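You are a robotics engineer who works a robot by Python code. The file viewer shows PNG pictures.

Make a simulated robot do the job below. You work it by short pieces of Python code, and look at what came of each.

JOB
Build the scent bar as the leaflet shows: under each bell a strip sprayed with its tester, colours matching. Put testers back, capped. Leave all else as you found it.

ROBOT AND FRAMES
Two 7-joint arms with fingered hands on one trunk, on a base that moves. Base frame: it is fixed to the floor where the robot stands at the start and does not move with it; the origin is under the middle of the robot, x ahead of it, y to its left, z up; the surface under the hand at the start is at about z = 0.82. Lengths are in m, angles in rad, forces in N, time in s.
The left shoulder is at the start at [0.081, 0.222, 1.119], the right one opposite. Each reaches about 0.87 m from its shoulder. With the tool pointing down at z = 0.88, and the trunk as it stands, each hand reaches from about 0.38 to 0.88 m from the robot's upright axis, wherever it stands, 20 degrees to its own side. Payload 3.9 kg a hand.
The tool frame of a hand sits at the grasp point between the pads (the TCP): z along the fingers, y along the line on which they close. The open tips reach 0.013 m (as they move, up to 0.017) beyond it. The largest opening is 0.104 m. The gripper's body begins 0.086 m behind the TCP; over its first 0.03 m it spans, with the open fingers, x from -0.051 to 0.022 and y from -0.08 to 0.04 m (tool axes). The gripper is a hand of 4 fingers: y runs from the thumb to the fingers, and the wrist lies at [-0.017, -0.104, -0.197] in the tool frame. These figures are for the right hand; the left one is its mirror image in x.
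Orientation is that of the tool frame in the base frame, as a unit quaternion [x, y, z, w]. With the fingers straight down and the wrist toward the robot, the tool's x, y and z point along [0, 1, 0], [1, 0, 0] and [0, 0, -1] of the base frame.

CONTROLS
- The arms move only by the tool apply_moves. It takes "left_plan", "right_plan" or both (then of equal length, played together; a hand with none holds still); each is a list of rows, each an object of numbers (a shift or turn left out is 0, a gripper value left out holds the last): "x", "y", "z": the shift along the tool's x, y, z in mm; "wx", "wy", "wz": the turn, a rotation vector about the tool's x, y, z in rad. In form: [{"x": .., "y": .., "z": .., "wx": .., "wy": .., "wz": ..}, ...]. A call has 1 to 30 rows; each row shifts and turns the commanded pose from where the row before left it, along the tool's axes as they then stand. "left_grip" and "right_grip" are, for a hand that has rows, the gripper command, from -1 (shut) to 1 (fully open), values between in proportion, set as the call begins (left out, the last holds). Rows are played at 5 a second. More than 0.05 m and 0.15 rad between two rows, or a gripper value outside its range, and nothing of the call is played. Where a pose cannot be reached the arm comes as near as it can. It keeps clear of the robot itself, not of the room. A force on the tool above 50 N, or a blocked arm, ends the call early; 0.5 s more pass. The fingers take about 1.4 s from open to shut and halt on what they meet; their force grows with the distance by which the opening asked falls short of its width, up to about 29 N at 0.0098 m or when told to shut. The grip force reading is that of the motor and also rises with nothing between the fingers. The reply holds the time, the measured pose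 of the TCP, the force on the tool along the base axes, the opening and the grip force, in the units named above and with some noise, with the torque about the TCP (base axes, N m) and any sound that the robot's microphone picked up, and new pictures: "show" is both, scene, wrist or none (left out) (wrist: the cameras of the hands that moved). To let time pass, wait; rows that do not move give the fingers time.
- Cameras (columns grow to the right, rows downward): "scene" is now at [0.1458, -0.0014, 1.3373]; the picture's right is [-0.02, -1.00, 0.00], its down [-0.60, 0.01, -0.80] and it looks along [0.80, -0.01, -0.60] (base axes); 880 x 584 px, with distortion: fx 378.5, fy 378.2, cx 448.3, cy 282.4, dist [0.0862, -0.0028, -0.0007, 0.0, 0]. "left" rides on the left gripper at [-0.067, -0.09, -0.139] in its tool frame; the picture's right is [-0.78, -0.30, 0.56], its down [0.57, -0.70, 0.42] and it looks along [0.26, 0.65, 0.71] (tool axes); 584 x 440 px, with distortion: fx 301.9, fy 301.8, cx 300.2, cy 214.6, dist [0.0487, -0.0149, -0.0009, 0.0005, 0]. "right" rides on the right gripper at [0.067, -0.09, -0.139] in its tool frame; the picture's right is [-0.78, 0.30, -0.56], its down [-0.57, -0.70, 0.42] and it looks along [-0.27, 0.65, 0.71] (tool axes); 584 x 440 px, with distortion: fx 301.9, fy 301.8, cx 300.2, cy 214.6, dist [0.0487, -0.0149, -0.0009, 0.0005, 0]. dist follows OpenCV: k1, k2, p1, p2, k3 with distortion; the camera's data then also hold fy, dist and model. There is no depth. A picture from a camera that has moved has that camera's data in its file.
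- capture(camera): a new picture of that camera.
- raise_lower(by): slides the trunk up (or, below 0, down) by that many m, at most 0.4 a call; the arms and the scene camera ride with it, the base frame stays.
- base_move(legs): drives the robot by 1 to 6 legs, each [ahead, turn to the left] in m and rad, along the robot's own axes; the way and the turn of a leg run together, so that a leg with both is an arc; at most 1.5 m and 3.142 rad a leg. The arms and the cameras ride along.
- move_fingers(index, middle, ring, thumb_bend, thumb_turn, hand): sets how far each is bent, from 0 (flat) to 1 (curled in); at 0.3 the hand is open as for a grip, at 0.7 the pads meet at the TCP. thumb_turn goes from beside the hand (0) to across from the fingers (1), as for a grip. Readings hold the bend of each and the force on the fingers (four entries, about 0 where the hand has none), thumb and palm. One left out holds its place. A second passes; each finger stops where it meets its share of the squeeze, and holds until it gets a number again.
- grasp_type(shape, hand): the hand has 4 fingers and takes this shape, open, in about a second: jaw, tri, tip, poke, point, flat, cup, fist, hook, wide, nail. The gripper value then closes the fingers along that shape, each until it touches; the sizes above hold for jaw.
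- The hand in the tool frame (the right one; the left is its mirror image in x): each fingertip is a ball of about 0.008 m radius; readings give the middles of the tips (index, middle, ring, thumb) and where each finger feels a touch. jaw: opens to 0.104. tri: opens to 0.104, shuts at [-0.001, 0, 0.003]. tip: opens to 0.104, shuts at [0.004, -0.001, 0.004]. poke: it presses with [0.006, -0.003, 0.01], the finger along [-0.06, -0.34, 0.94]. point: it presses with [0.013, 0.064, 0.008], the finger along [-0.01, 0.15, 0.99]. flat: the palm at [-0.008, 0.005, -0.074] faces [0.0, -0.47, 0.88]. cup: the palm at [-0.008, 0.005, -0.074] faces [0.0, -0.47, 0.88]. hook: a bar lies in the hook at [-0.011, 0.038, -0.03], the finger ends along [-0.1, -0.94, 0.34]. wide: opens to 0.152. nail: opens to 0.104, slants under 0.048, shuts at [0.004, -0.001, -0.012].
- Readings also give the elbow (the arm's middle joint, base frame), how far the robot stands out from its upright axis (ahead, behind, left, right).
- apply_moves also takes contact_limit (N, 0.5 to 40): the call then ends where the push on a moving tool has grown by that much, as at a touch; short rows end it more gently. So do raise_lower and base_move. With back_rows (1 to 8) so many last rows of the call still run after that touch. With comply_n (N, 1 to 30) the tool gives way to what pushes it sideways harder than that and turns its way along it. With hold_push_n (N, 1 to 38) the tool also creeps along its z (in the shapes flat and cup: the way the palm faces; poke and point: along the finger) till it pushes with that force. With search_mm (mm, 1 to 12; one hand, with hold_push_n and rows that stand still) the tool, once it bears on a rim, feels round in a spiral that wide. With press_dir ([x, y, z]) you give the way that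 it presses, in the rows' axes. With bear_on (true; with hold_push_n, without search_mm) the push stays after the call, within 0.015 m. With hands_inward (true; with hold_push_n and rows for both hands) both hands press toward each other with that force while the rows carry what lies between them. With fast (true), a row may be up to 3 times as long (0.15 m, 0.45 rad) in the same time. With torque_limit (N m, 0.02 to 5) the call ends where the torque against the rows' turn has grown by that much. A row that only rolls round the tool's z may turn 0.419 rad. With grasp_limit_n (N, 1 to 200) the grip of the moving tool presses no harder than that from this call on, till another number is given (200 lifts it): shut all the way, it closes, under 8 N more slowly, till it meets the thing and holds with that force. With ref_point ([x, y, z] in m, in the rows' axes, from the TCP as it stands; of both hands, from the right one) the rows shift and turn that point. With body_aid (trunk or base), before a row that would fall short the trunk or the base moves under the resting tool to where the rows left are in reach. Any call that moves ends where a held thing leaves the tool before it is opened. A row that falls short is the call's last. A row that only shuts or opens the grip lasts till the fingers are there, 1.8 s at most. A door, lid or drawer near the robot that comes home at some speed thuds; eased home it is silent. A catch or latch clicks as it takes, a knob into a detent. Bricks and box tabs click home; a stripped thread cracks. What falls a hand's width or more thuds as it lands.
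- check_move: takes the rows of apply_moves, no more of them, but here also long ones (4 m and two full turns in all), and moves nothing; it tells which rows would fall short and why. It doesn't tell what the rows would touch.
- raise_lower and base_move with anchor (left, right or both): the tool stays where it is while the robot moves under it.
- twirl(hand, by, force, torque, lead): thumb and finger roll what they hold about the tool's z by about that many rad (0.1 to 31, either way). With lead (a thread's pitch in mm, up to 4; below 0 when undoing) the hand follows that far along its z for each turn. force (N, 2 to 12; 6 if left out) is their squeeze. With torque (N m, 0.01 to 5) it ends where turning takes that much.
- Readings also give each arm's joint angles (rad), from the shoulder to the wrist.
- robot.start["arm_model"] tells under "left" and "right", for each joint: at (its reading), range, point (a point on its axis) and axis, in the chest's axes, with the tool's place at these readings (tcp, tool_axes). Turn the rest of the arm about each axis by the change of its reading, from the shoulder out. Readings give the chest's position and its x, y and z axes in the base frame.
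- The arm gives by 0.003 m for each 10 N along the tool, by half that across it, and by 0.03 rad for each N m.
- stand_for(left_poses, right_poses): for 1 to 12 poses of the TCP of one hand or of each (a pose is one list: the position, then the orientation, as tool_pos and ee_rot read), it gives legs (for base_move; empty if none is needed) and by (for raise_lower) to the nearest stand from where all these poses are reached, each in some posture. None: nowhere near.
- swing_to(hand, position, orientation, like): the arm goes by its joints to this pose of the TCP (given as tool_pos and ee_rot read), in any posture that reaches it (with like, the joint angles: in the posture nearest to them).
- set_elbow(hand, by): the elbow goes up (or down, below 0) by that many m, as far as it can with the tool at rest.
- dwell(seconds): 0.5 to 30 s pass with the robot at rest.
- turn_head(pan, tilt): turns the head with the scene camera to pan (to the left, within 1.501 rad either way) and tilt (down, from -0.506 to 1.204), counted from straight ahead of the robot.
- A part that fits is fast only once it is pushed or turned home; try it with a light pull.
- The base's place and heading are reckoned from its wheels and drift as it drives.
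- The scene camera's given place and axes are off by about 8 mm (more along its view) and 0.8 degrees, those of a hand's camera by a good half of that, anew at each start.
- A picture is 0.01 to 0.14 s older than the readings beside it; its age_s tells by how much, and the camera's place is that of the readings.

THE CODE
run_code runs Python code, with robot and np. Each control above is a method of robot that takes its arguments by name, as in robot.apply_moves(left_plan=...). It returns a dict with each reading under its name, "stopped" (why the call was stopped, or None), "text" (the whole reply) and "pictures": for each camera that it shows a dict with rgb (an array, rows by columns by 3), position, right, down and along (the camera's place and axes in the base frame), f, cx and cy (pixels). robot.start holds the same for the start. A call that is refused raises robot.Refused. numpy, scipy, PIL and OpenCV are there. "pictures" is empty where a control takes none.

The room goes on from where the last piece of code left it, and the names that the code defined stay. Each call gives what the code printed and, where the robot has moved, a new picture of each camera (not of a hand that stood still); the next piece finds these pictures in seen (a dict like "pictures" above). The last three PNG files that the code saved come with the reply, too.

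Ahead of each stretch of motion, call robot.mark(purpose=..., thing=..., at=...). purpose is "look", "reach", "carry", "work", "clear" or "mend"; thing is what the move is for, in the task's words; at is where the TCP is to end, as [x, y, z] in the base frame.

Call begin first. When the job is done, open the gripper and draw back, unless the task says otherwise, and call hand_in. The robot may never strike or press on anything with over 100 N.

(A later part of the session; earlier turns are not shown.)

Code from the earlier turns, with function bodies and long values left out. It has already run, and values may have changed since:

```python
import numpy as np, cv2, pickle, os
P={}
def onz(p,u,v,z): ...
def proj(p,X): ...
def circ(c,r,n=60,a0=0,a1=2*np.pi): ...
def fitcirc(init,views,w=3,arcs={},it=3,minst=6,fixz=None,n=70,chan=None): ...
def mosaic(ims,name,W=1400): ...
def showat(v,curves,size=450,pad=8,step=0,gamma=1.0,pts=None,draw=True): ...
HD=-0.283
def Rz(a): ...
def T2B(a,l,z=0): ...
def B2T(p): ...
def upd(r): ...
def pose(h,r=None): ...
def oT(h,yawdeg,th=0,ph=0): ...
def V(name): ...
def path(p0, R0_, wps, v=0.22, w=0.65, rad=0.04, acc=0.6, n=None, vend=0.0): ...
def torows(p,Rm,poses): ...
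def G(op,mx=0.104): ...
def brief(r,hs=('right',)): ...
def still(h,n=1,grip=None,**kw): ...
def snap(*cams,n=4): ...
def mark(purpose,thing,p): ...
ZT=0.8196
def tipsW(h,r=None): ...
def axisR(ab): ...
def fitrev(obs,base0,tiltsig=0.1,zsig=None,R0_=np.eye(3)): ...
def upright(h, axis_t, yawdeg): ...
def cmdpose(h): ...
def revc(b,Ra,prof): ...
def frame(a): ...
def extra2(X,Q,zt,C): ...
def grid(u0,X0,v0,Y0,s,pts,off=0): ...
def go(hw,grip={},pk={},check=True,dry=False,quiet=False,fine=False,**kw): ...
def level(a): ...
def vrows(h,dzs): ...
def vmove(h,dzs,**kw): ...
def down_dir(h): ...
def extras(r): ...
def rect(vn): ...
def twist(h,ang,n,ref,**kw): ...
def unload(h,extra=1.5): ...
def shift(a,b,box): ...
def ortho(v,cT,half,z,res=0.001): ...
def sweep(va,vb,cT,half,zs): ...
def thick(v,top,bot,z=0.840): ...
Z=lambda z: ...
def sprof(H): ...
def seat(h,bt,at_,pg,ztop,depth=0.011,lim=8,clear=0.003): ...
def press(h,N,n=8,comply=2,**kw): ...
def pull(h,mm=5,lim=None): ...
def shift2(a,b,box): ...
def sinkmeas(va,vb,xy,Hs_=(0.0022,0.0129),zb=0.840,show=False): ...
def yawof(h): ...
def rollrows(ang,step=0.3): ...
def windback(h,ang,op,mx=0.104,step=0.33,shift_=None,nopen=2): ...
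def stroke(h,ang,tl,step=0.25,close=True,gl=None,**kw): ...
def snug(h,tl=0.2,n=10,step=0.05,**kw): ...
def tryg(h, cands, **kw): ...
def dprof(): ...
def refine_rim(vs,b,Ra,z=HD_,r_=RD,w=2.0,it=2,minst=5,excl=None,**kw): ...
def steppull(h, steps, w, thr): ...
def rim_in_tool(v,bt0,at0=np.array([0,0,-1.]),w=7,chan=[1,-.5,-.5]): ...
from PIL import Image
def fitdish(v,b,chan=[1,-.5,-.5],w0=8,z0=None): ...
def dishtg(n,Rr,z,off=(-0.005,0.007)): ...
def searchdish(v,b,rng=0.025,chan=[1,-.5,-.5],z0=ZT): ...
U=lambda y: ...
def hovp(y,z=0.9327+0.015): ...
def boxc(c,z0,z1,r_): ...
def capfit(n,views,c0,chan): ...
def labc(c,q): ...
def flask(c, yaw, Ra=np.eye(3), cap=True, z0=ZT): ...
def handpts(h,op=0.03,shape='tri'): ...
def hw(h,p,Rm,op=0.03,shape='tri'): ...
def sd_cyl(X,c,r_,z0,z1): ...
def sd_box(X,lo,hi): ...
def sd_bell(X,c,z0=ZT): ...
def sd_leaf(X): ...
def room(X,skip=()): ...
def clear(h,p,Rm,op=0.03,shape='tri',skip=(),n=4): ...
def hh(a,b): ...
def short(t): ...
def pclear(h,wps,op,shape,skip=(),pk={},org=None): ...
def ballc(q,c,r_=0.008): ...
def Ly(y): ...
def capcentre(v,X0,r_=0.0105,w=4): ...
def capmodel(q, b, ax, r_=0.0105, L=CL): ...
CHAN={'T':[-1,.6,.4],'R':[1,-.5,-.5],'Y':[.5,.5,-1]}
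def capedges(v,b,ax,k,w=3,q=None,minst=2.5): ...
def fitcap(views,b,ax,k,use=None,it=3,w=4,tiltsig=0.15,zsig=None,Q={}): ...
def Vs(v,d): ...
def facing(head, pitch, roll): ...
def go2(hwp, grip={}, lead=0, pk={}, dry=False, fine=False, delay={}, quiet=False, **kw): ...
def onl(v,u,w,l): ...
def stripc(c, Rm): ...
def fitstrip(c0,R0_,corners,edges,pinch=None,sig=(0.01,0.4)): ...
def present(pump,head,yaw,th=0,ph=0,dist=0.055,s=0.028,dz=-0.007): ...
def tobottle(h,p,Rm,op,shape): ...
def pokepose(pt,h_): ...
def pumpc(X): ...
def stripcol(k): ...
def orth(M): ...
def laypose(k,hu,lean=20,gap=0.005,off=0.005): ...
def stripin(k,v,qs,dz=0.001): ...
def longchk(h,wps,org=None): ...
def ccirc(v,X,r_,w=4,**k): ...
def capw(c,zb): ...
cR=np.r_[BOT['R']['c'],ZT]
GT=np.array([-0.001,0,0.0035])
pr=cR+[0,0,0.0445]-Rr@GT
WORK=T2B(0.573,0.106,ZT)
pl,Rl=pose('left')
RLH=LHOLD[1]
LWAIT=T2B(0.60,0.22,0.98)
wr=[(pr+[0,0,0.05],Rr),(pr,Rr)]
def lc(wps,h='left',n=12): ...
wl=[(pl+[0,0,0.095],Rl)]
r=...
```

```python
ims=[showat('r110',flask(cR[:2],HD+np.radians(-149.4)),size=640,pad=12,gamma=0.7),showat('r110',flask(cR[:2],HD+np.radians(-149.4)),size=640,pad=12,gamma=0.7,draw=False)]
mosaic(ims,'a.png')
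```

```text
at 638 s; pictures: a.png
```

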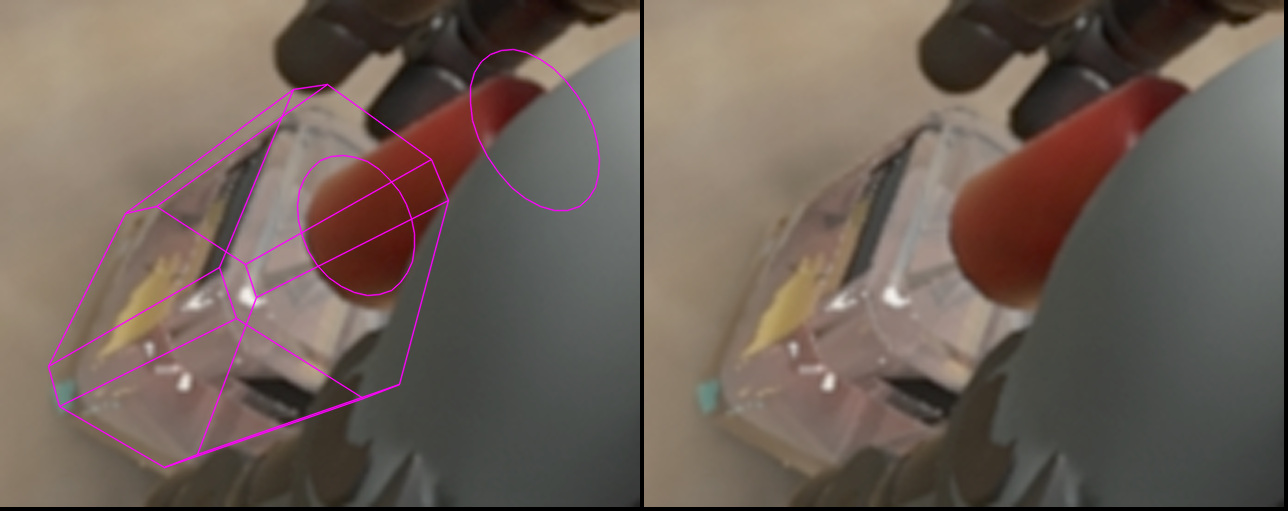

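```python
r=upd(robot.apply_moves(right_plan=[{'x':-2.0,'y':-0.5},{'x':0.0},{'x':0.0}],right_grip=-1,grasp_limit_n=22)); brief(r); extras(r)
vs=snap('right')
ims=[showat(vs[0],flask(cR[:2],HD+np.radians(-149.4)),size=640,pad=12,gamma=0.7)]
mosaic(ims,'a.png')
```

```text
right T [ 0.5592 -0.2406  0.8678] B [ 0.4698 -0.3872  0.8678] F [0.9, 0.3, 0.1] M [0.03, -0.01, 0.02] op 0.0455 gf 0.0 ff [0.0, 0.1, 0.1, 0.0, 0.0, 0.1]
   q [-0.099, 0.935, -0.393, 2.035, 0.138, -1.52, 1.662] elbowT [ 0.165  -0.2879  1.076 ] z [ 0.006   0.0008 -1.    ] tips [[0.01, 0.0298, 0.004], [-0.0112, 0.0291, 0.0042], [-0.0296, -0.0068, -0.0543], [-0.0002, -0.0319, 0.003]]
t 638.6 stopped None chest z 1.2622 {'left_mean force': [-0.14, -0.31, 0.02], 'right_mean force': [-0.34, -0.11, 0.09], "right joints allow a turn about the tool's z of": [0.698, -1.396]}
[]
views ['r111']
at 639 s; pictures: scene, right, a.png
```

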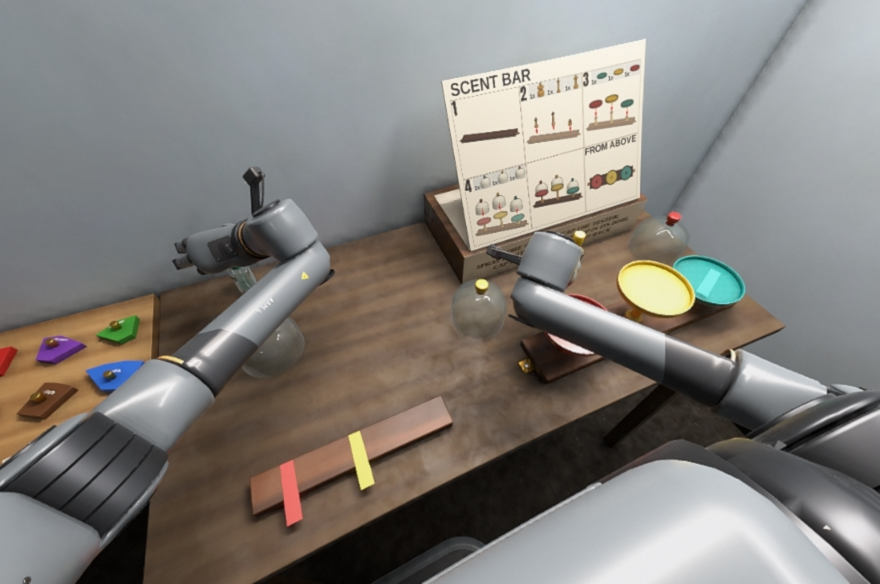

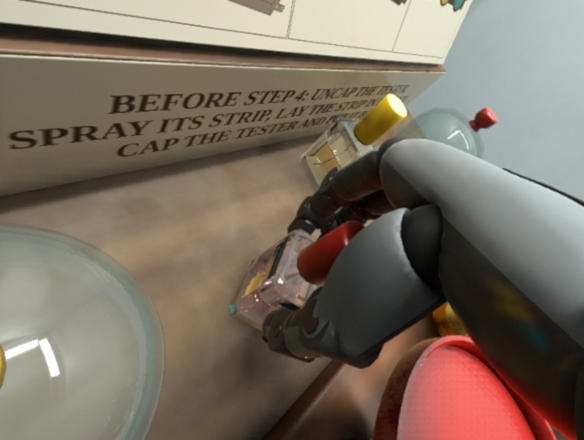

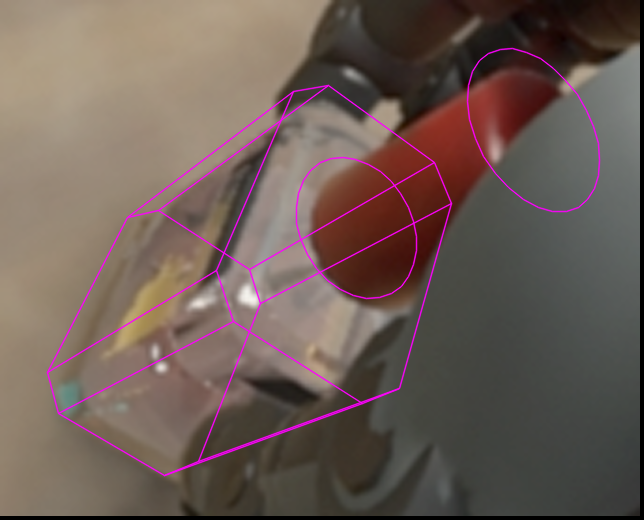

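```python
r=still('right',2); extras(r)
vs=snap('right')
mosaic([showat(vs[0],flask(cR[:2],HD+np.radians(-149.4)),size=640,pad=12,gamma=0.7)],'a.png')
PICKR=pose('right')
```

```text
right T [ 0.5593 -0.2405  0.8673] B [ 0.4699 -0.3871  0.8673] F [0.3, -0.1, 0.5] M [-0.01, -0.01, 0.01] op 0.0345 gf 22.0 ff [9.4, 10.3, 0.0, 0.0, 20.0, 0.0]
   q [-0.099, 0.935, -0.393, 2.033, 0.138, -1.52, 1.663] elbowT [ 0.165  -0.2879  1.076 ] z [ 0.006   0.0008 -1.    ] tips [[0.0093, 0.0251, 0.0043], [-0.0114, 0.0248, 0.0041], [-0.0303, -0.0073, -0.0588], [-0.0009, -0.0274, 0.0033]]
t 639.6 stopped None chest z 1.2622 {'left_mean force': [-0.1, -0.18, 0.21], 'right_mean force': [0.33, -0.16, 0.23], 'right_touch': [[0.009, 0.0185, 0.0035], [-0.008, 0.02, 0.004], None, [-0.0002, -0.0214, 0.0028]], "right joints allow a turn about the tool's z of": [0.698, -1.396]}
[]
views ['r112']
at 640 s; pictures: scene, right, a.png
```

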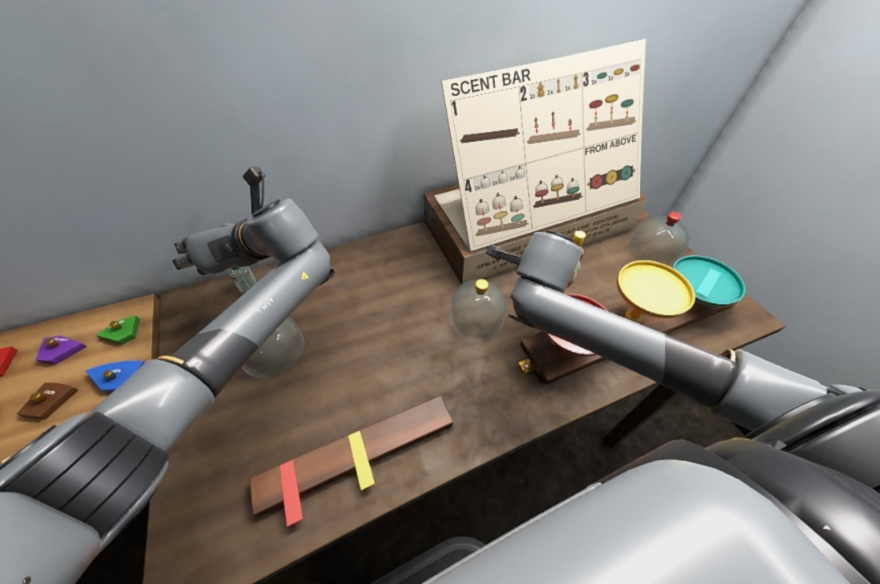

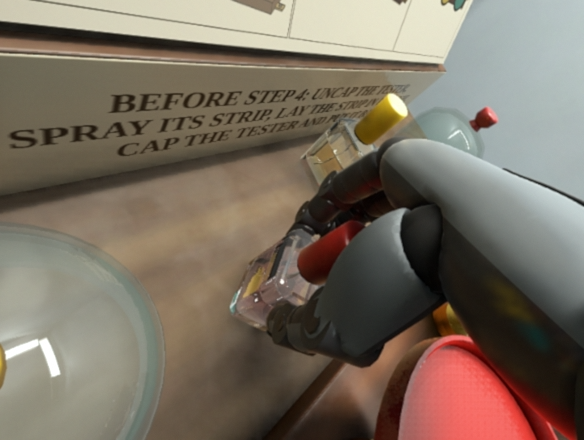

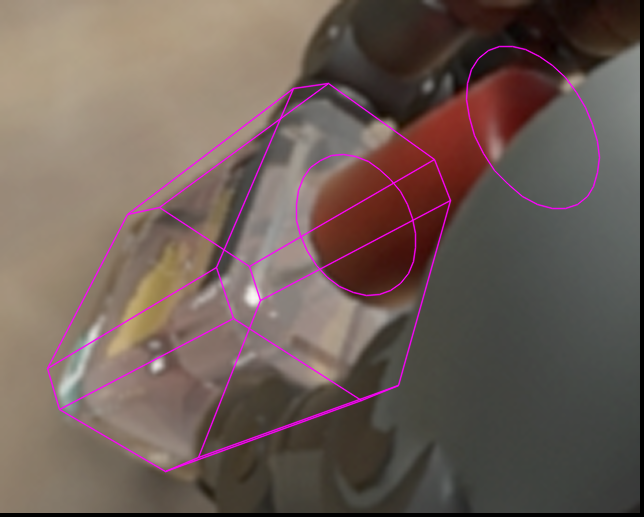

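```python
p0,R0_=PICKR; Rw=Rz(np.radians(129.4))@R0_; FT=np.array([-0.001,-0.001,0])
pw=np.r_[(WORK-Rw@FT)[:2],p0[2]]
wr=[(p0+[0,0,0.085],R0_),(T2B(0.55,-0.20,1.005),oT('right',-40)),(T2B(0.54,-0.03,1.0),oT('right',25)),(pw+[0,0,0.075],Rw),(pw+[0,0,0.005],Rw)]
wl=[(T2B(0.80,0.28,0.985),oT('left',85,47)),(T2B(0.72,0.25,1.0),oT('left',45,47)),(LWAIT,RLH)]
print(pclear('left',wl,0.07,'tri'),pclear('right',wr,0.035,'tri',skip=('botR',)))
ps=go2({'left':wl,'right':wr},dry=True,pk=dict(v=0.2,rad=0.03))
print(min(hh(('right',*a,0.04,'tri'),('left',*b,0.07,'tri')) for a,b in zip(ps['right'],ps['left'])))
def flaskclear(ps,dz,skip):
    D={}
    for p,Rm in ps:
        X=np.vstack([circ(p-[0,0,dz-h],0.025,12) for h in (0,0.03,0.06)])@Rz(-HD).T
        for k,d in room(X,skip).items(): D[k]=min(D.get(k,9),d.min())
    return [(k,round(D[k]*1000)) for k in sorted(D,key=D.get)[:4]]
print(flaskclear(ps['right'],p0[2]-ZT,('botR',)))
```

```text
[('botT', 31), ('bellT', 43), ('wall', 45), ('table', 109)] [('dishR', 16), ('table', 42), ('board', 48), ('bellY', 48)]
DRY 23 every row is in reach
(70, 13, 9)
[('table', 5), ('dishR', 22), ('bellY', 31), ('board', 33)]
at 640 s; pictures: scene
```

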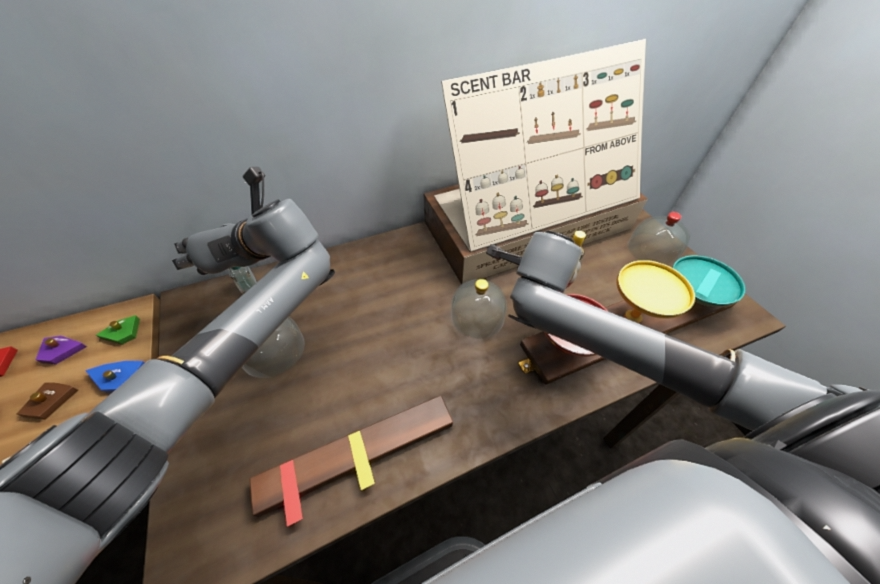

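```python
mark('carry','red tester',pw)
r=go2({'left':wl,'right':wr},pk=dict(v=0.2,rad=0.03)); extras(r)
r=vmove('right',[-2,-2,-1.5,-1.5,-1.5],contact_limit=2.5); extras(r)
vs=snap('left','right','scene')
mosaic([showat(v,flask(WORK[:2],HD+np.radians(-20)),size=450,pad=12,gamma=0.7) for v in vs],'a.png')
```

```text
23 rows
left T [0.6017 0.2221 0.9788] B [0.6398 0.0452 0.9788] F [0.3, -0.7, 0.0] M [-0.01, 0.02, -0.02] op 0.0723 gf 0.1 ff [0.0, 0.1, 0.0, 0.0, 0.1, 0.1]
   q [1.29, 1.307, -1.789, 2.11, 1.236, 0.003, 1.147] elbowT [0.3487 0.616  1.2876] z [-0.4261 -0.5915 -0.6845] tips [[-0.0104, 0.043, 0.0043], [0.0104, 0.0444, 0.0038], [0.0302, -0.0073, -0.0542], [-0.0004, -0.0442, 0.003]]
right T [0.5723 0.1075 0.8718] B [ 0.5795 -0.0566  0.8718] F [0.5, -0.5, -1.1] M [0.01, -0.02, -0.02] op 0.0334 gf 22.0 ff [10.6, 9.9, 0.0, 0.0, 20.9, 0.0]
   q [0.422, 0.796, -0.815, 2.012, 1.004, -1.007, -0.257] elbowT [ 0.2969 -0.2422  1.0747] z [-0.0013  0.0025 -1.    ] tips [[0.009, 0.0241, 0.0038], [-0.0111, 0.0239, 0.004], [-0.0302, -0.0045, -0.0641], [0.0005, -0.0265, 0.0028]]
t 644.7 stopped None chest z 1.2619 {'right_touch': [[0.0091, 0.0195, 0.0037], [-0.0082, 0.0209, 0.0036], None, [-0.0002, -0.0216, 0.0025]], "left joints allow a turn about the tool's z of": [6.109, -3.142], "right joints allow a turn about the tool's z of": [2.269, -3.142]}
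[]
right T [0.5725 0.106  0.8683] B [ 0.5793 -0.0581  0.8683] F [0.5, 0.7, -0.7] M [-0.01, -0.05, -0.05] op 0.0327 gf 22.4 ff [10.8, 10.0, 0.0, 0.0, 20.8, 0.0]
   q [0.419, 0.792, -0.819, 2.002, 1.002, -0.998, -0.262] elbowT [ 0.2988 -0.2426  1.0739] z [-0.0013  0.0025 -1.    ] tips [[0.009, 0.0241, 0.0038], [-0.0111, 0.0239, 0.004], [-0.0301, -0.0041, -0.0633], [0.0005, -0.0265, 0.0028]]
t 646.1 stopped stopped in row 5 (right hand): the force on the tool changed by as much as was asked; the commanded pose now lies on the row's line, as far along as the tool got chest z 1.2618 {'right_touch': [[0.01, 0.02, 0.0041], [-0.0078, 0.02, 0.004], None, [-0.0001, -0.0217, 0.0033]], "right joints allow a turn about the tool's z of": [2.269, -3.142], 'stopped in row 5 (right hand)': "the force on the tool changed by as much as was asked; the commanded pose now lies on the row's line, as far along as the tool got"}
["stopped in row 5 (right hand): the force on the tool changed by as much as was asked; the commanded pose now lies on the row's line, as far along as the tool got"]
views ['l113', 'r113', 's113']
at 646 s; pictures: scene, right, left, a.png
```

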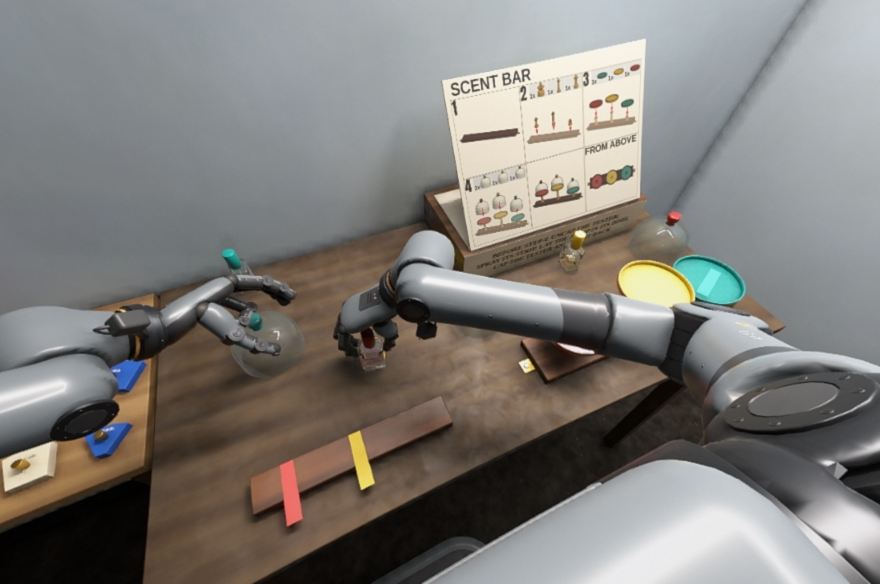

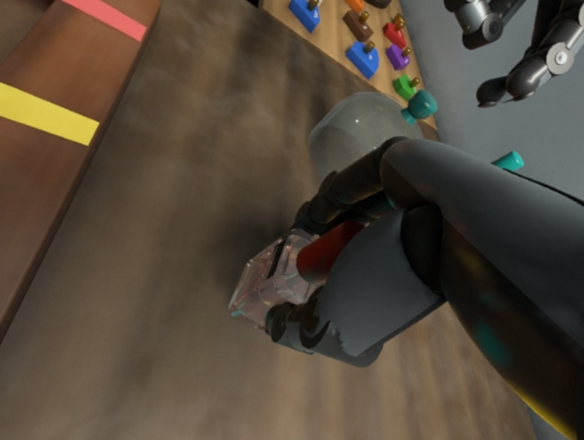

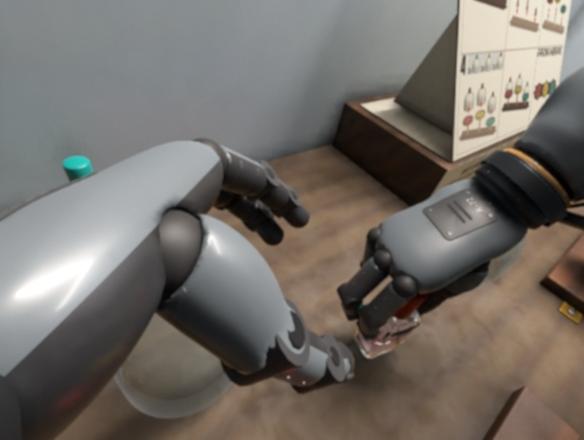

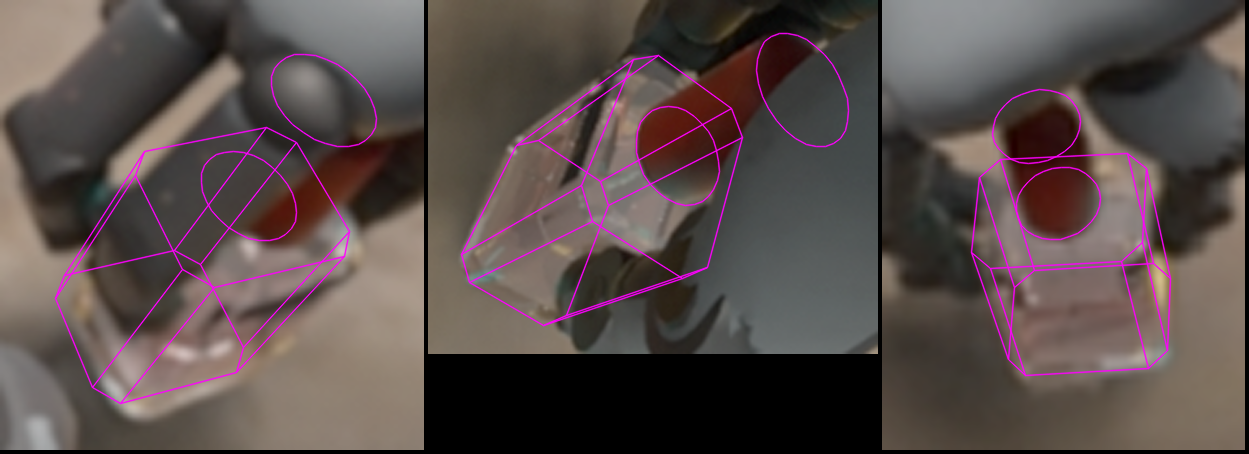

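```python
p0,R0_=pose('right'); PLACER=(p0.copy(),R0_.copy())
cW=np.r_[(p0+R0_@FT)[:2],ZT]; print(B2T(cW))
def cappose(c,yaw=-40): 
    Rm=oT('right',yaw,15); return np.r_[c[:2],0.904]-Rm@GT,Rm
def lhold(c): return np.r_[c[:2]+T2B(0.0012,0.0035)[:2],0.8523],RLH
cp=cappose(cW); lh=lhold(cW)
wr=[(p0+[0,0,0.04],R0_),(cappose(cW,15)[0]+[0,0,0.004],oT('right',15,8)),cp]
wl=[(lh[0]+T2B(0.018,0.06,0.075),RLH),(lh[0]+T2B(0.008,0.022,0.03),RLH),lh]
for dl in (8,10,12):
    ps=go2({'left':wl,'right':wr},dry=True,lead=2,fine=True,delay={'left':dl},pk=dict(v=0.2,rad=0.02))
    print(dl,[hh(('right',*a,0.06,'tri'),('left',*b,0.06,'tri'))[0] for a,b in zip(ps['right'],ps['left'])])
def selfc(ps,h,op,c):
    o=[]
    for p,Rm in ps:
        X_,r_=hw(h,p,Rm,op,'tri'); o.append(round(1000*(np.minimum(sd_cyl(X_,B2T(c),0.011,0.88,0.92),sd_cyl(X_,B2T(c),0.0225,ZT,0.879))-r_).min()))
    return o
print(selfc(ps['right'],'right',0.06,cW),selfc(ps['left'],'left',0.06,cW)); print(pclear('left',wl,0.06,'tri'))
```

```text
[0.5731 0.1047 0.8196]
DRY 20 every row is in reach
8 [76, 76, 71, 59, 60, 59, 59, 59, 61, 64, 63, 54, 41, 28, 15, 7, 4, 7, 12, 12]
DRY 20 every row is in reach
10 [76, 76, 71, 59, 60, 59, 59, 59, 61, 64, 68, 73, 71, 56, 38, 20, 4, 3, 11, 12]
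DRY 21 every row is in reach
12 [76, 76, 72, 59, 60, 59, 59, 59, 60, 63, 66, 70, 75, 81, 76, 57, 35, 6, 1, 10, 12]
[7, 7, 7, 18, 18, 18, 19, 19, 19, 19, 19, 19, 19, 19, 19, 19, 19, 19, 19, 19, 19] [113, 113, 113, 113, 113, 113, 113, 113, 113, 113, 113, 113, 113, 113, 103, 75, 47, 26, 9, 7, 8]
[('table', 15), ('bellT', 28), ('rack', 77), ('bellY', 144)]
at 646 s; pictures: scene
```

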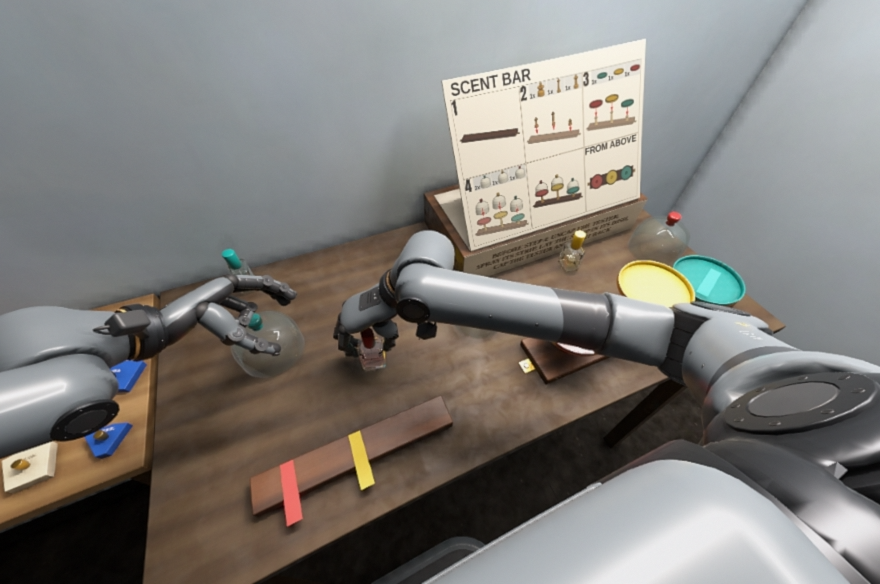

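```python
wr=[(p0+[0,0,0.04],R0_),(cappose(cW,15)[0]+[0,0,0.015],oT('right',15,8)),(cp[0]+[0,0,0.022],cp[1])]
wl=[(lh[0]+T2B(0.012,0.06,0.055),RLH),(lh[0]+T2B(0.007,0.022,0.018),RLH),lh]
ps=go2({'left':wl,'right':wr},dry=True,lead=2,fine=True,delay={'left':9},pk=dict(v=0.2,rad=0.02))
print([hh(('right',*a,0.06,'tri'),('left',*b,0.06,'tri'))[0] for a,b in zip(ps['right'],ps['left'])])
print(selfc(ps['right'],'right',0.062,cW),selfc(ps['left'],'left',0.06,cW)); print(pclear('left',wl,0.06,'tri'))
```

```text
DRY 20 every row is in reach
[76, 76, 71, 58, 59, 58, 57, 57, 58, 61, 65, 65, 58, 46, 33, 29, 26, 28, 27, 25]
[8, 8, 8, 19, 19, 20, 20, 20, 20, 20, 20, 20, 20, 20, 20, 20, 21, 21, 21, 21] [113, 113, 113, 113, 113, 113, 113, 113, 113, 113, 113, 107, 90, 67, 48, 27, 12, 8, 7, 8]
[('table', 15), ('bellT', 22), ('rack', 77), ('bellY', 144)]
at 646 s; pictures: scene
```

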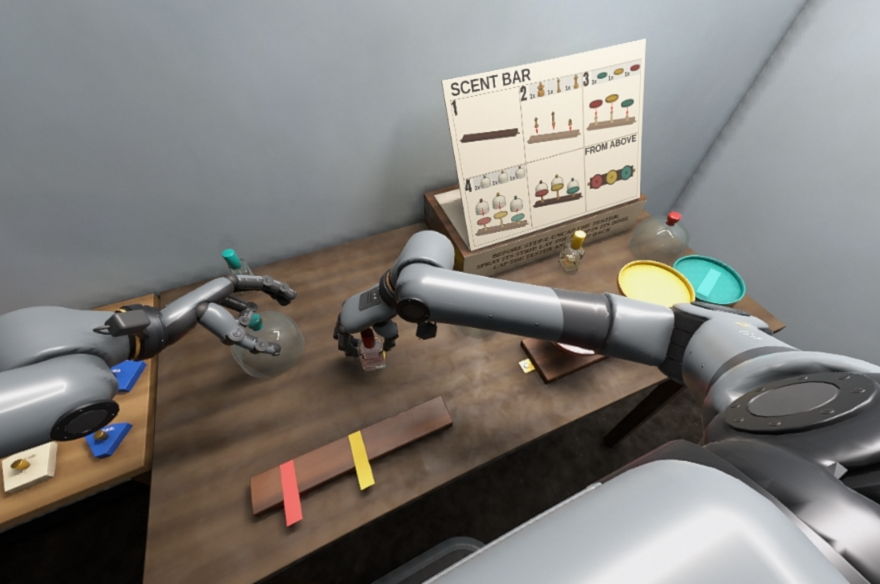

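```python
mark('reach','red tester and its cap',cp[0])
r=go2({'left':wl,'right':wr},grip={'left':G(0.06),'right':G(0.062)},lead=2,fine=True,delay={'left':9},pk=dict(v=0.2,rad=0.02)); extras(r)
vs=snap('left','right')
mosaic([showat(v,flask(cW[:2],HD+np.radians(-20)),size=600,pad=25,gamma=0.7) for v in vs],'a.png')
```

```text
20 rows
left T [0.5735 0.1064 0.8543] B [ 0.5804 -0.058   0.8543] F [-1.1, -0.2, -0.3] M [0.03, 0.02, 0.0] op 0.0602 gf 0.1 ff [0.0, 0.0, 0.0, 0.0, 0.1, 0.1]
   q [0.593, 0.782, -1.276, 1.803, 0.653, -0.269, 1.251] elbowT [0.3264 0.5539 1.0892] z [-0.4345 -0.5925 -0.6784] tips [[-0.0105, 0.0369, 0.0042], [0.0106, 0.038, 0.0035], [0.0302, -0.0073, -0.0542], [-0.0006, -0.0376, 0.0028]]
right T [0.5735 0.1056 0.93  ] B [ 0.5802 -0.0587  0.93  ] F [0.6, -0.6, 0.3] M [0.02, 0.06, -0.01] op 0.0615 gf 0.1 ff [0.0, 0.0, 0.0, 0.0, 0.0, 0.0]
   q [0.138, 0.222, -0.812, 2.037, -0.4, -1.721, 1.56] elbowT [ 0.2277 -0.1032  0.9808] z [ 0.2075  0.1436 -0.9676] tips [[0.0092, 0.0375, 0.0045], [-0.0107, 0.0394, 0.0042], [-0.0304, -0.0067, -0.0534], [-0.0005, -0.0403, 0.0026]]
t 651.6 stopped None chest z 1.2619 {"left joints allow a turn about the tool's z of": [2.094, -0.873], "right joints allow a turn about the tool's z of": [0.524, -6.283]}
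[]
views ['l114', 'r114']
at 652 s; pictures: scene, right, left, a.png
```

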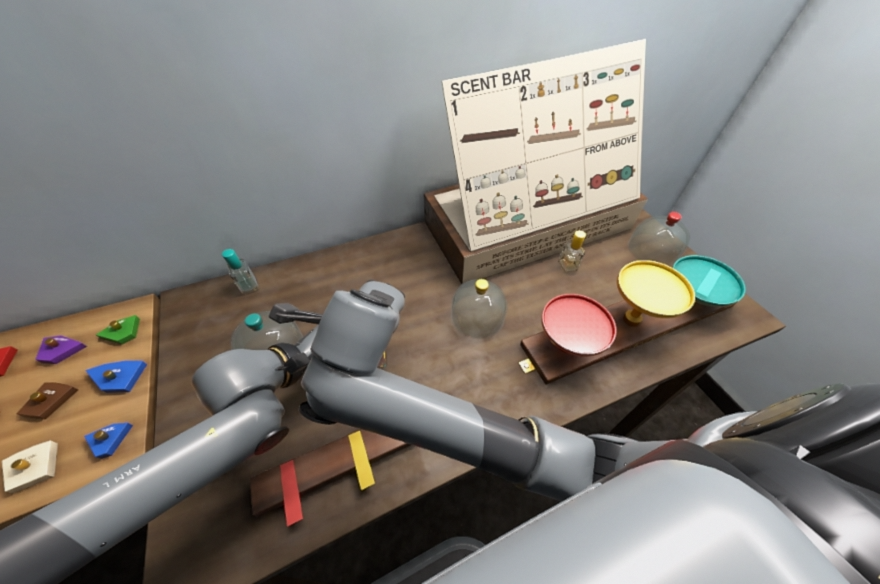

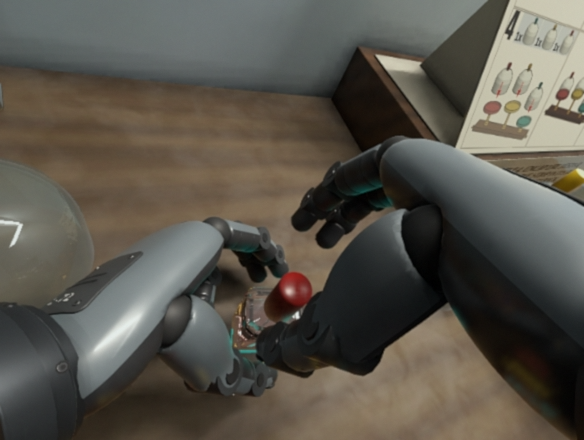

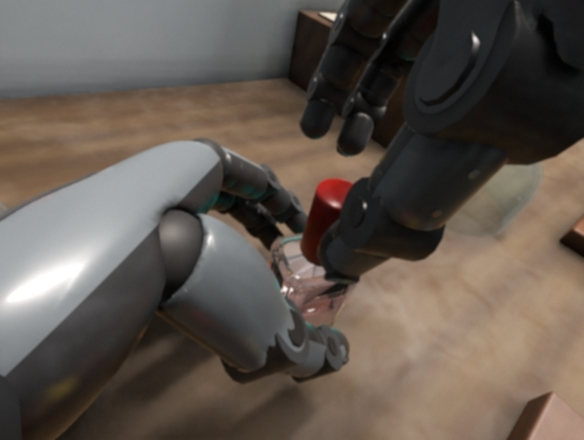

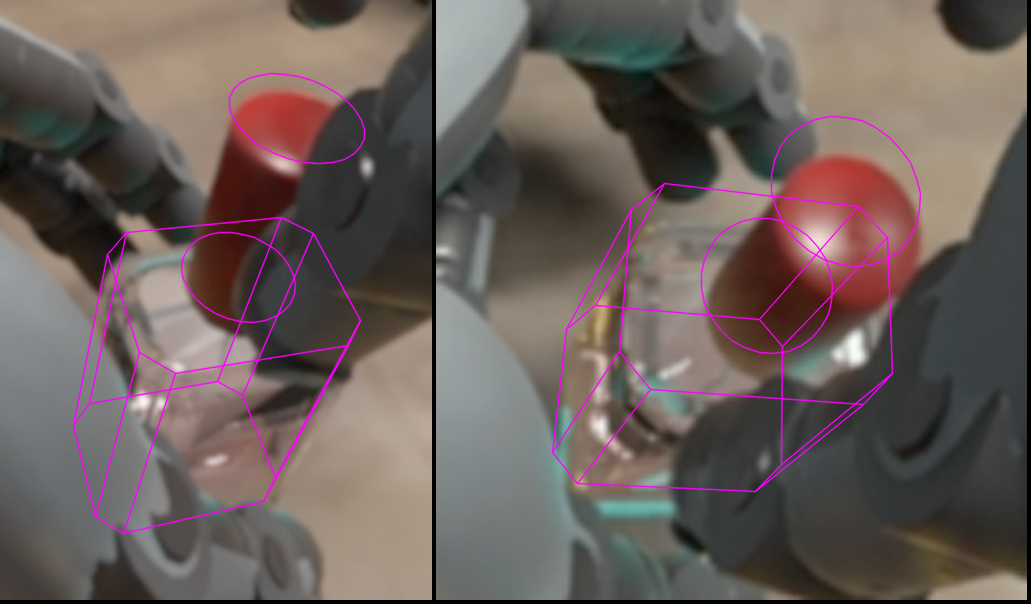

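```python
def captop(v,px,k,z=0.920,arc=None):
    X0=onz(V(v),*px,z); q=fitcirc([*X0,0.0102],[v],w=2.5,n=60,fixz=z,chan=CHAN[k],**({'arcs':{v:arc}} if arc else {}))['init']; return q
a=captop('r114',(295,288.5),'R'); print(B2T(a[:3]),a[3])
b0=np.r_[a[:2],0.883]; bb,ax,pts=fitcap(['r114','l114'],b0,[0,0,1],'R',use={'r114':[0,1],'l114':[0,1,2]},tiltsig=0.01,zsig=0.0005); print(B2T(bb),ax)
mosaic([showat(v,flask(a[:2],HD+np.radians(-20)),size=600,pad=25,gamma=0.7) for v in ('l114','r114')],'a.png')
```

```text
[0.5678 0.1062 0.92  ] 0.010213313259025636
[0.5675 0.107  0.8842] [-0.     -0.0018  1.    ]
at 652 s; pictures: a.png
```

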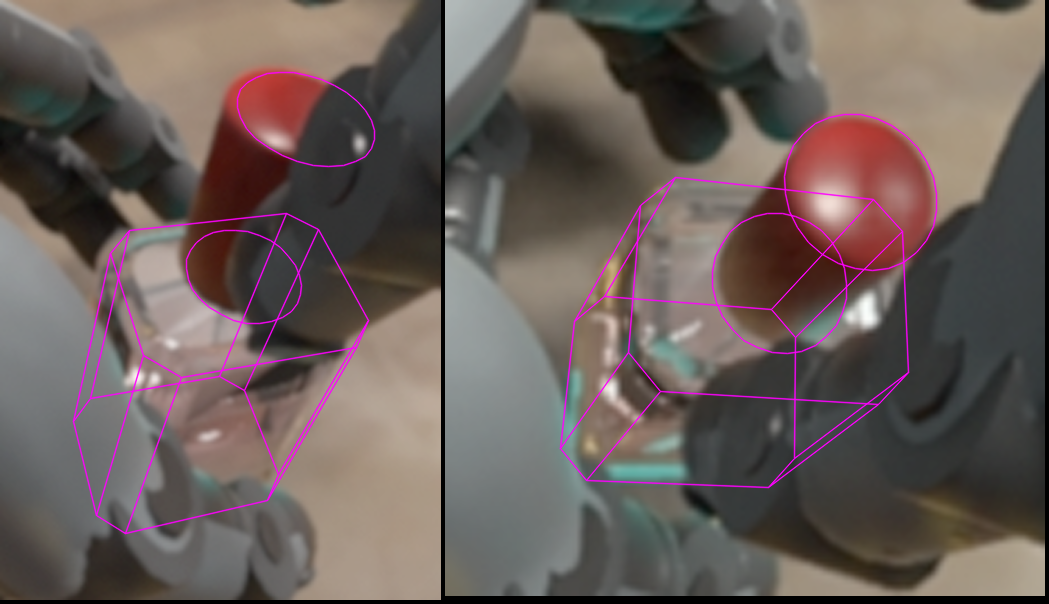

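```python
cW=T2B(0.5678,0.1065,ZT)
tl=(np.r_[cW[:2]+T2B(0.0025,0.002)[:2],0.852],RLH); tr=(np.r_[cW[:2]+T2B(0.001,-0.0005)[:2],0.9083],cp[1])
ol,orr=pose('left'),pose('right')
rl=torows(*ol,path(*ol,[tl],n=1))+[{'x':0.0}]*5; rr=torows(*orr,path(*orr,[tr],n=4))+[{'x':0.0}]*2
r=upd(robot.apply_moves(left_plan=rl,right_plan=rr,left_grip=-1,right_grip=G(0.044),grasp_limit_n=24)); brief(r,['left','right']); extras(r)
vs=snap('left','right')
a=captop(vs[1],proj(V(vs[1]),np.r_[cW[:2],0.92])[0],'R'); print('cap',B2T(a[:3]),a[3]); p,Rm=pose('right'); print('in tool',Rm.T@(np.r_[a[:2],0.904]-p))
mosaic([showat(v,flask(a[:2],HD+np.radians(-20)),size=600,pad=25,gamma=0.7) for v in vs],'a.png')
```

```text
left T [0.5699 0.1097 0.8517] B [ 0.5779 -0.0538  0.8517] F [-0.1, 0.7, 0.4] M [0.01, -0.02, 0.02] op 0.0275 gf 23.5 ff [1.9, 2.1, 0.0, 0.0, 4.0, 0.1]
   q [0.581, 0.787, -1.269, 1.813, 0.639, -0.278, 1.251] elbowT [0.3255 0.557  1.0885] z [-0.4315 -0.5893 -0.6831] tips [[-0.0092, 0.0222, 0.0047], [0.0113, 0.0201, 0.0037], [0.0302, -0.0073, -0.0542], [0.0, -0.024, 0.0029]]
right T [0.5688 0.1054 0.9083] B [ 0.5756 -0.0576  0.9083] F [0.7, 0.5, 0.4] M [0.02, -0.01, 0.0] op 0.0431 gf 0.1 ff [0.1, 0.0, 0.1, 0.0, 0.0, 0.0]
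   q [0.096, 0.243, -0.834, 2.016, -0.426, -1.655, 1.599] elbowT [ 0.2113 -0.1075  0.979 ] z [ 0.2215  0.1436 -0.9645] tips [[0.009, 0.0287, 0.0044], [-0.0107, 0.0297, 0.0039], [-0.0304, -0.0067, -0.0534], [-0.0006, -0.0303, 0.0037]]
t 653.2 stopped None chest z 1.2619 {'left_mean force': [0.42, -0.29, 0.38], 'left_touch': [[-0.0091, 0.0151, 0.0035], [0.0103, 0.0144, 0.0042], None, [0.0002, -0.0165, 0.0027]], 'right_mean force': [-0.17, 0.21, 0.03], "left joints allow a turn about the tool's z of": [2.094, -0.698], "right joints allow a turn about the tool's z of": [0.698, -1.92]}
[]
views ['l115', 'r115']
cap [0.5667 0.1041 0.92  ] 0.010126299468274765
in tool [-0.0034 -0.0007  0.0035]
at 653 s; pictures: scene, right, left, a.png
```

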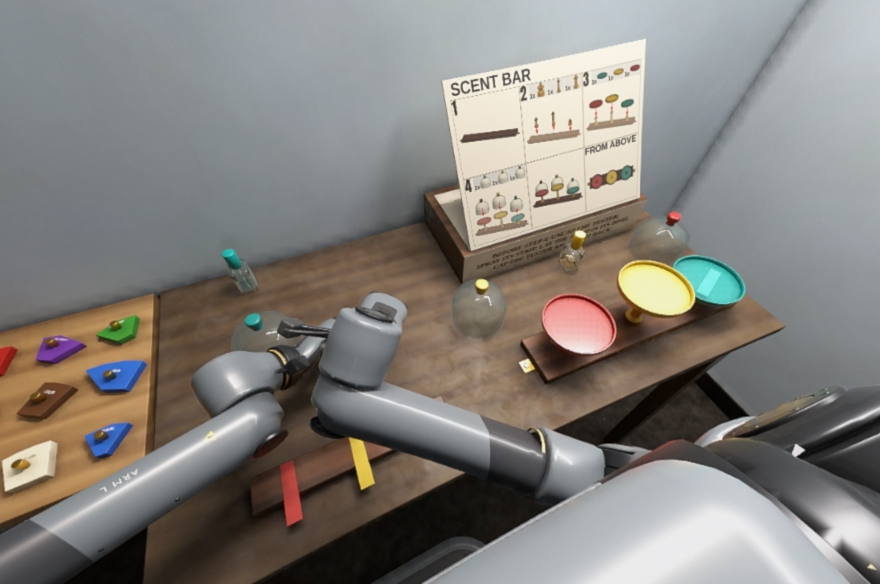

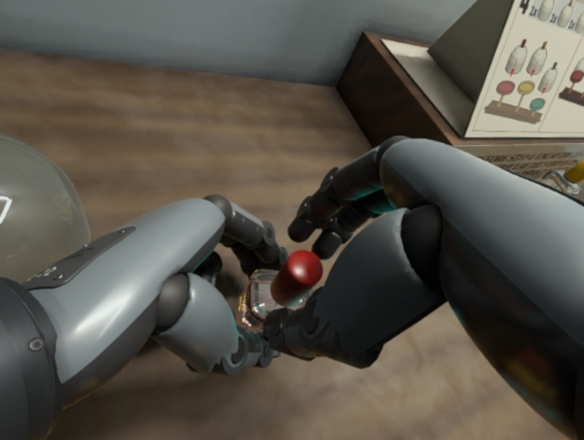

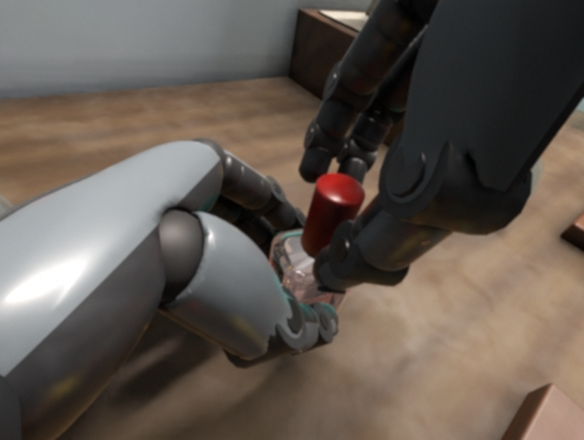

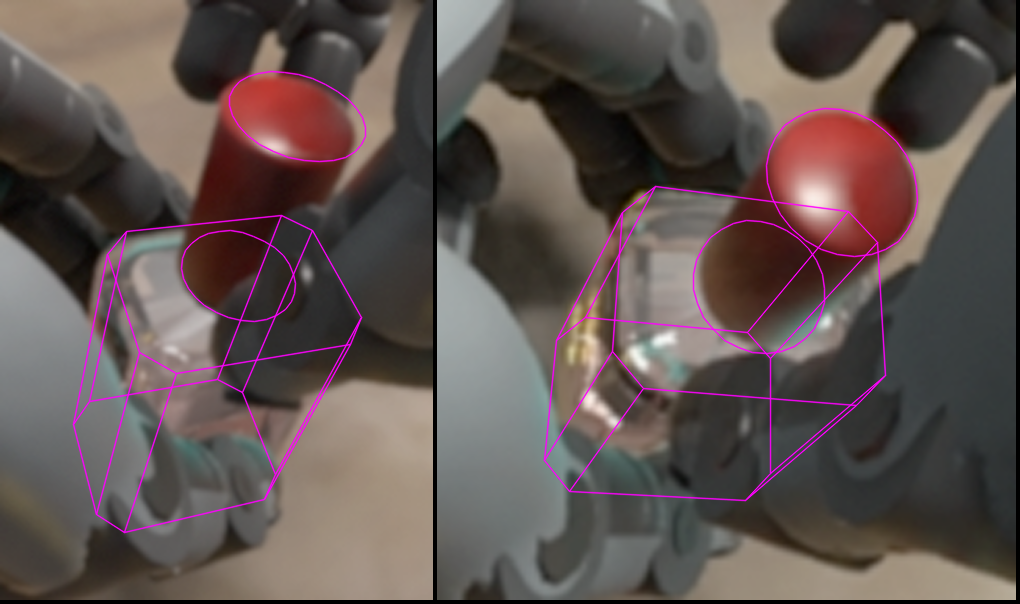

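```python
mark('work','red cap',pose('right')[0]+[0,0,0.048])
r=still('right',2,grip=-1,grasp_limit_n=20); extras(r)
CAPZ=pose('right')[0][2]; print('left',r['left_opening'],r['left_finger forces'])
r=vmove('right',[1.5,2.5,4,6,9,11,9,5]); extras(r); brief(r,['left'])
vs=snap('left','right')
Image.fromarray(P[vs[0]]['rgb']).save('a.png')
```

```text
right T [0.5686 0.1056 0.9085] B [ 0.5755 -0.0574  0.9085] F [0.0, -0.3, 0.4] M [-0.04, -0.01, -0.05] op 0.0111 gf 14.4 ff [7.5, 6.4, 0.1, 0.0, 13.2, 0.0]
   q [0.096, 0.243, -0.834, 2.016, -0.426, -1.656, 1.599] elbowT [ 0.2113 -0.1075  0.979 ] z [ 0.2215  0.1436 -0.9645] tips [[0.0073, 0.0147, 0.0043], [-0.0109, 0.0108, 0.0044], [-0.0306, -0.0067, -0.0572], [-0.0004, -0.0149, 0.0031]]
t 655.1 stopped None chest z 1.2619 {'left_mean force': [-0.4, 0.21, 0.48], 'left_touch': [[-0.0101, 0.0153, 0.004], [0.0105, 0.0154, 0.0036], None, [-0.0001, -0.0172, 0.0024]], 'right_mean force': [-0.05, 0.21, 0.31], 'right_touch': [[0.0046, 0.0098, 0.0038], [-0.0071, 0.0079, 0.0095], None, [0.0005, -0.0117, 0.0024]], "right joints allow a turn about the tool's z of": [0.698, -1.92]}
[]
left 0.0251 [12.0, 11.2, 0.0, 0.0, 23.2, 0.0]
right T [0.5702 0.1054 0.9571] B [ 0.577  -0.058   0.9571] F [0.0, 0.3, 0.5] M [0.0, 0.0, -0.01] op 0.0102 gf 19.6 ff [11.9, 8.8, 0.0, 0.0, 18.9, 0.0]
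   q [0.159, 0.211, -0.806, 2.1, -0.403, -1.787, 1.531] elbowT [ 0.2313 -0.0988  0.9808] z [ 0.2215  0.144  -0.9645] tips [[0.0073, 0.0147, 0.0043], [-0.0109, 0.0108, 0.0044], [-0.0299, -0.0048, -0.0639], [-0.0012, -0.0153, 0.0025]]
t 657.2 stopped None chest z 1.2618 {'left_touch': [[-0.0093, 0.0153, 0.0042], [0.0108, 0.0147, 0.0041], None, [-0.0022, -0.0163, 0.0031]], 'right_touch': [[0.0046, 0.0099, 0.0042], [-0.0075, 0.0078, 0.0082], None, [0.0005, -0.0102, 0.0029]], "right joints allow a turn about the tool's z of": [0.349, -5.411], 'heard': 'pop'}
['heard: pop']
left T [0.5699 0.1098 0.8513] B [ 0.5779 -0.0537  0.8513] F [-0.1, 0.1, -0.5] M [-0.03, -0.01, 0.0] op 0.025 gf 23.6 ff [12.2, 10.5, 0.0, 0.0, 22.8, 0.0]
   q [0.579, 0.787, -1.269, 1.812, 0.637, -0.276, 1.251] elbowT [0.3243 0.557  1.0863] z [-0.4315 -0.5893 -0.6831] tips [[-0.0088, 0.0197, 0.0045], [0.0107, 0.0202, 0.0026], [0.0301, -0.0041, -0.0647], [-0.0014, -0.022, 0.0025]]
t 657.2 stopped None chest z 1.2618 {'left_touch': [[-0.0093, 0.0153, 0.0042], [0.0108, 0.0147, 0.0041], None, [-0.0022, -0.0163, 0.0031]], 'right_touch': [[0.0046, 0.0099, 0.0042], [-0.0075, 0.0078, 0.0082], None, [0.0005, -0.0102, 0.0029]], "right joints allow a turn about the tool's z of": [0.349, -5.411], 'heard': 'pop'}
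views ['l116', 'r116']
at 657 s; pictures: scene, right, a.png
```

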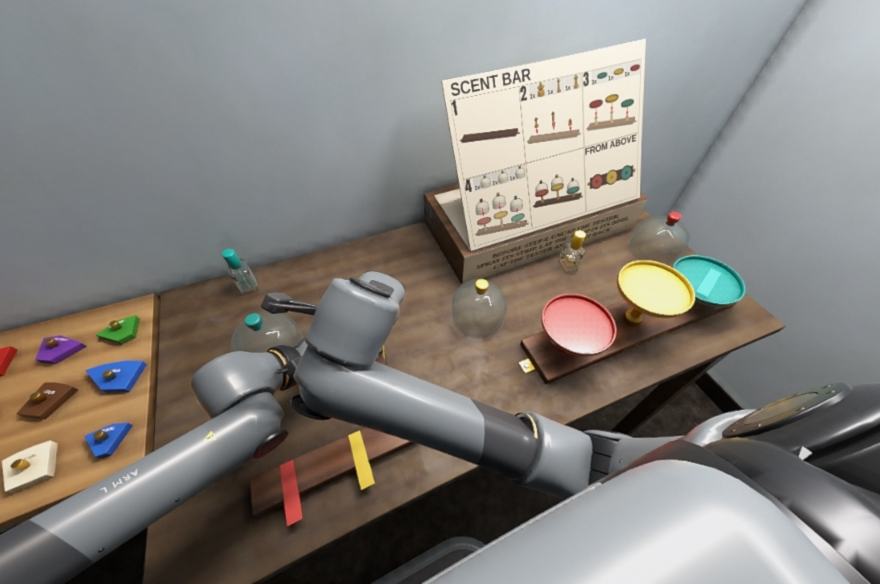

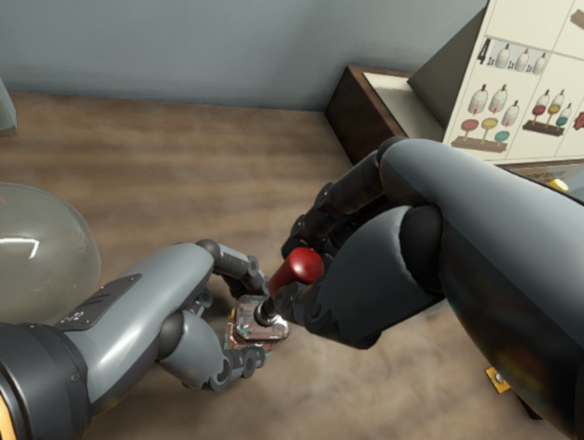

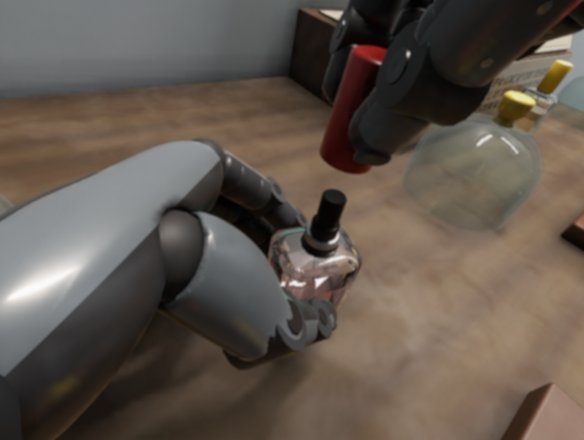

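```python
p0,R0_=pose('right'); dz=p0[2]-CAPZ
b0=np.r_[a[:2]+T2B(0.0016,0)[:2],0.883+dz]
bb,ax,pts=fitcap(['r116','l116'],b0,[0,0,1],'R',use={'r116':[0,1],'l116':[0,1,2,3]},tiltsig=0.1); print(B2T(bb),B2T(ax),np.degrees(np.arccos(ax[2])),'in tool',R0_.T@(bb-p0))
mosaic([showat(v,capmodel(V(v),bb,ax),size=600,pad=25,gamma=0.6,pts=pts[v]) for v in ('l116','r116')],'a.png')
```

```text
[0.5683 0.1047 0.9324] [ 0.011  -0.027   0.9996] 1.6699347038506627 in tool [-0.0083 -0.0011  0.0234]
at 657 s; pictures: a.png
```

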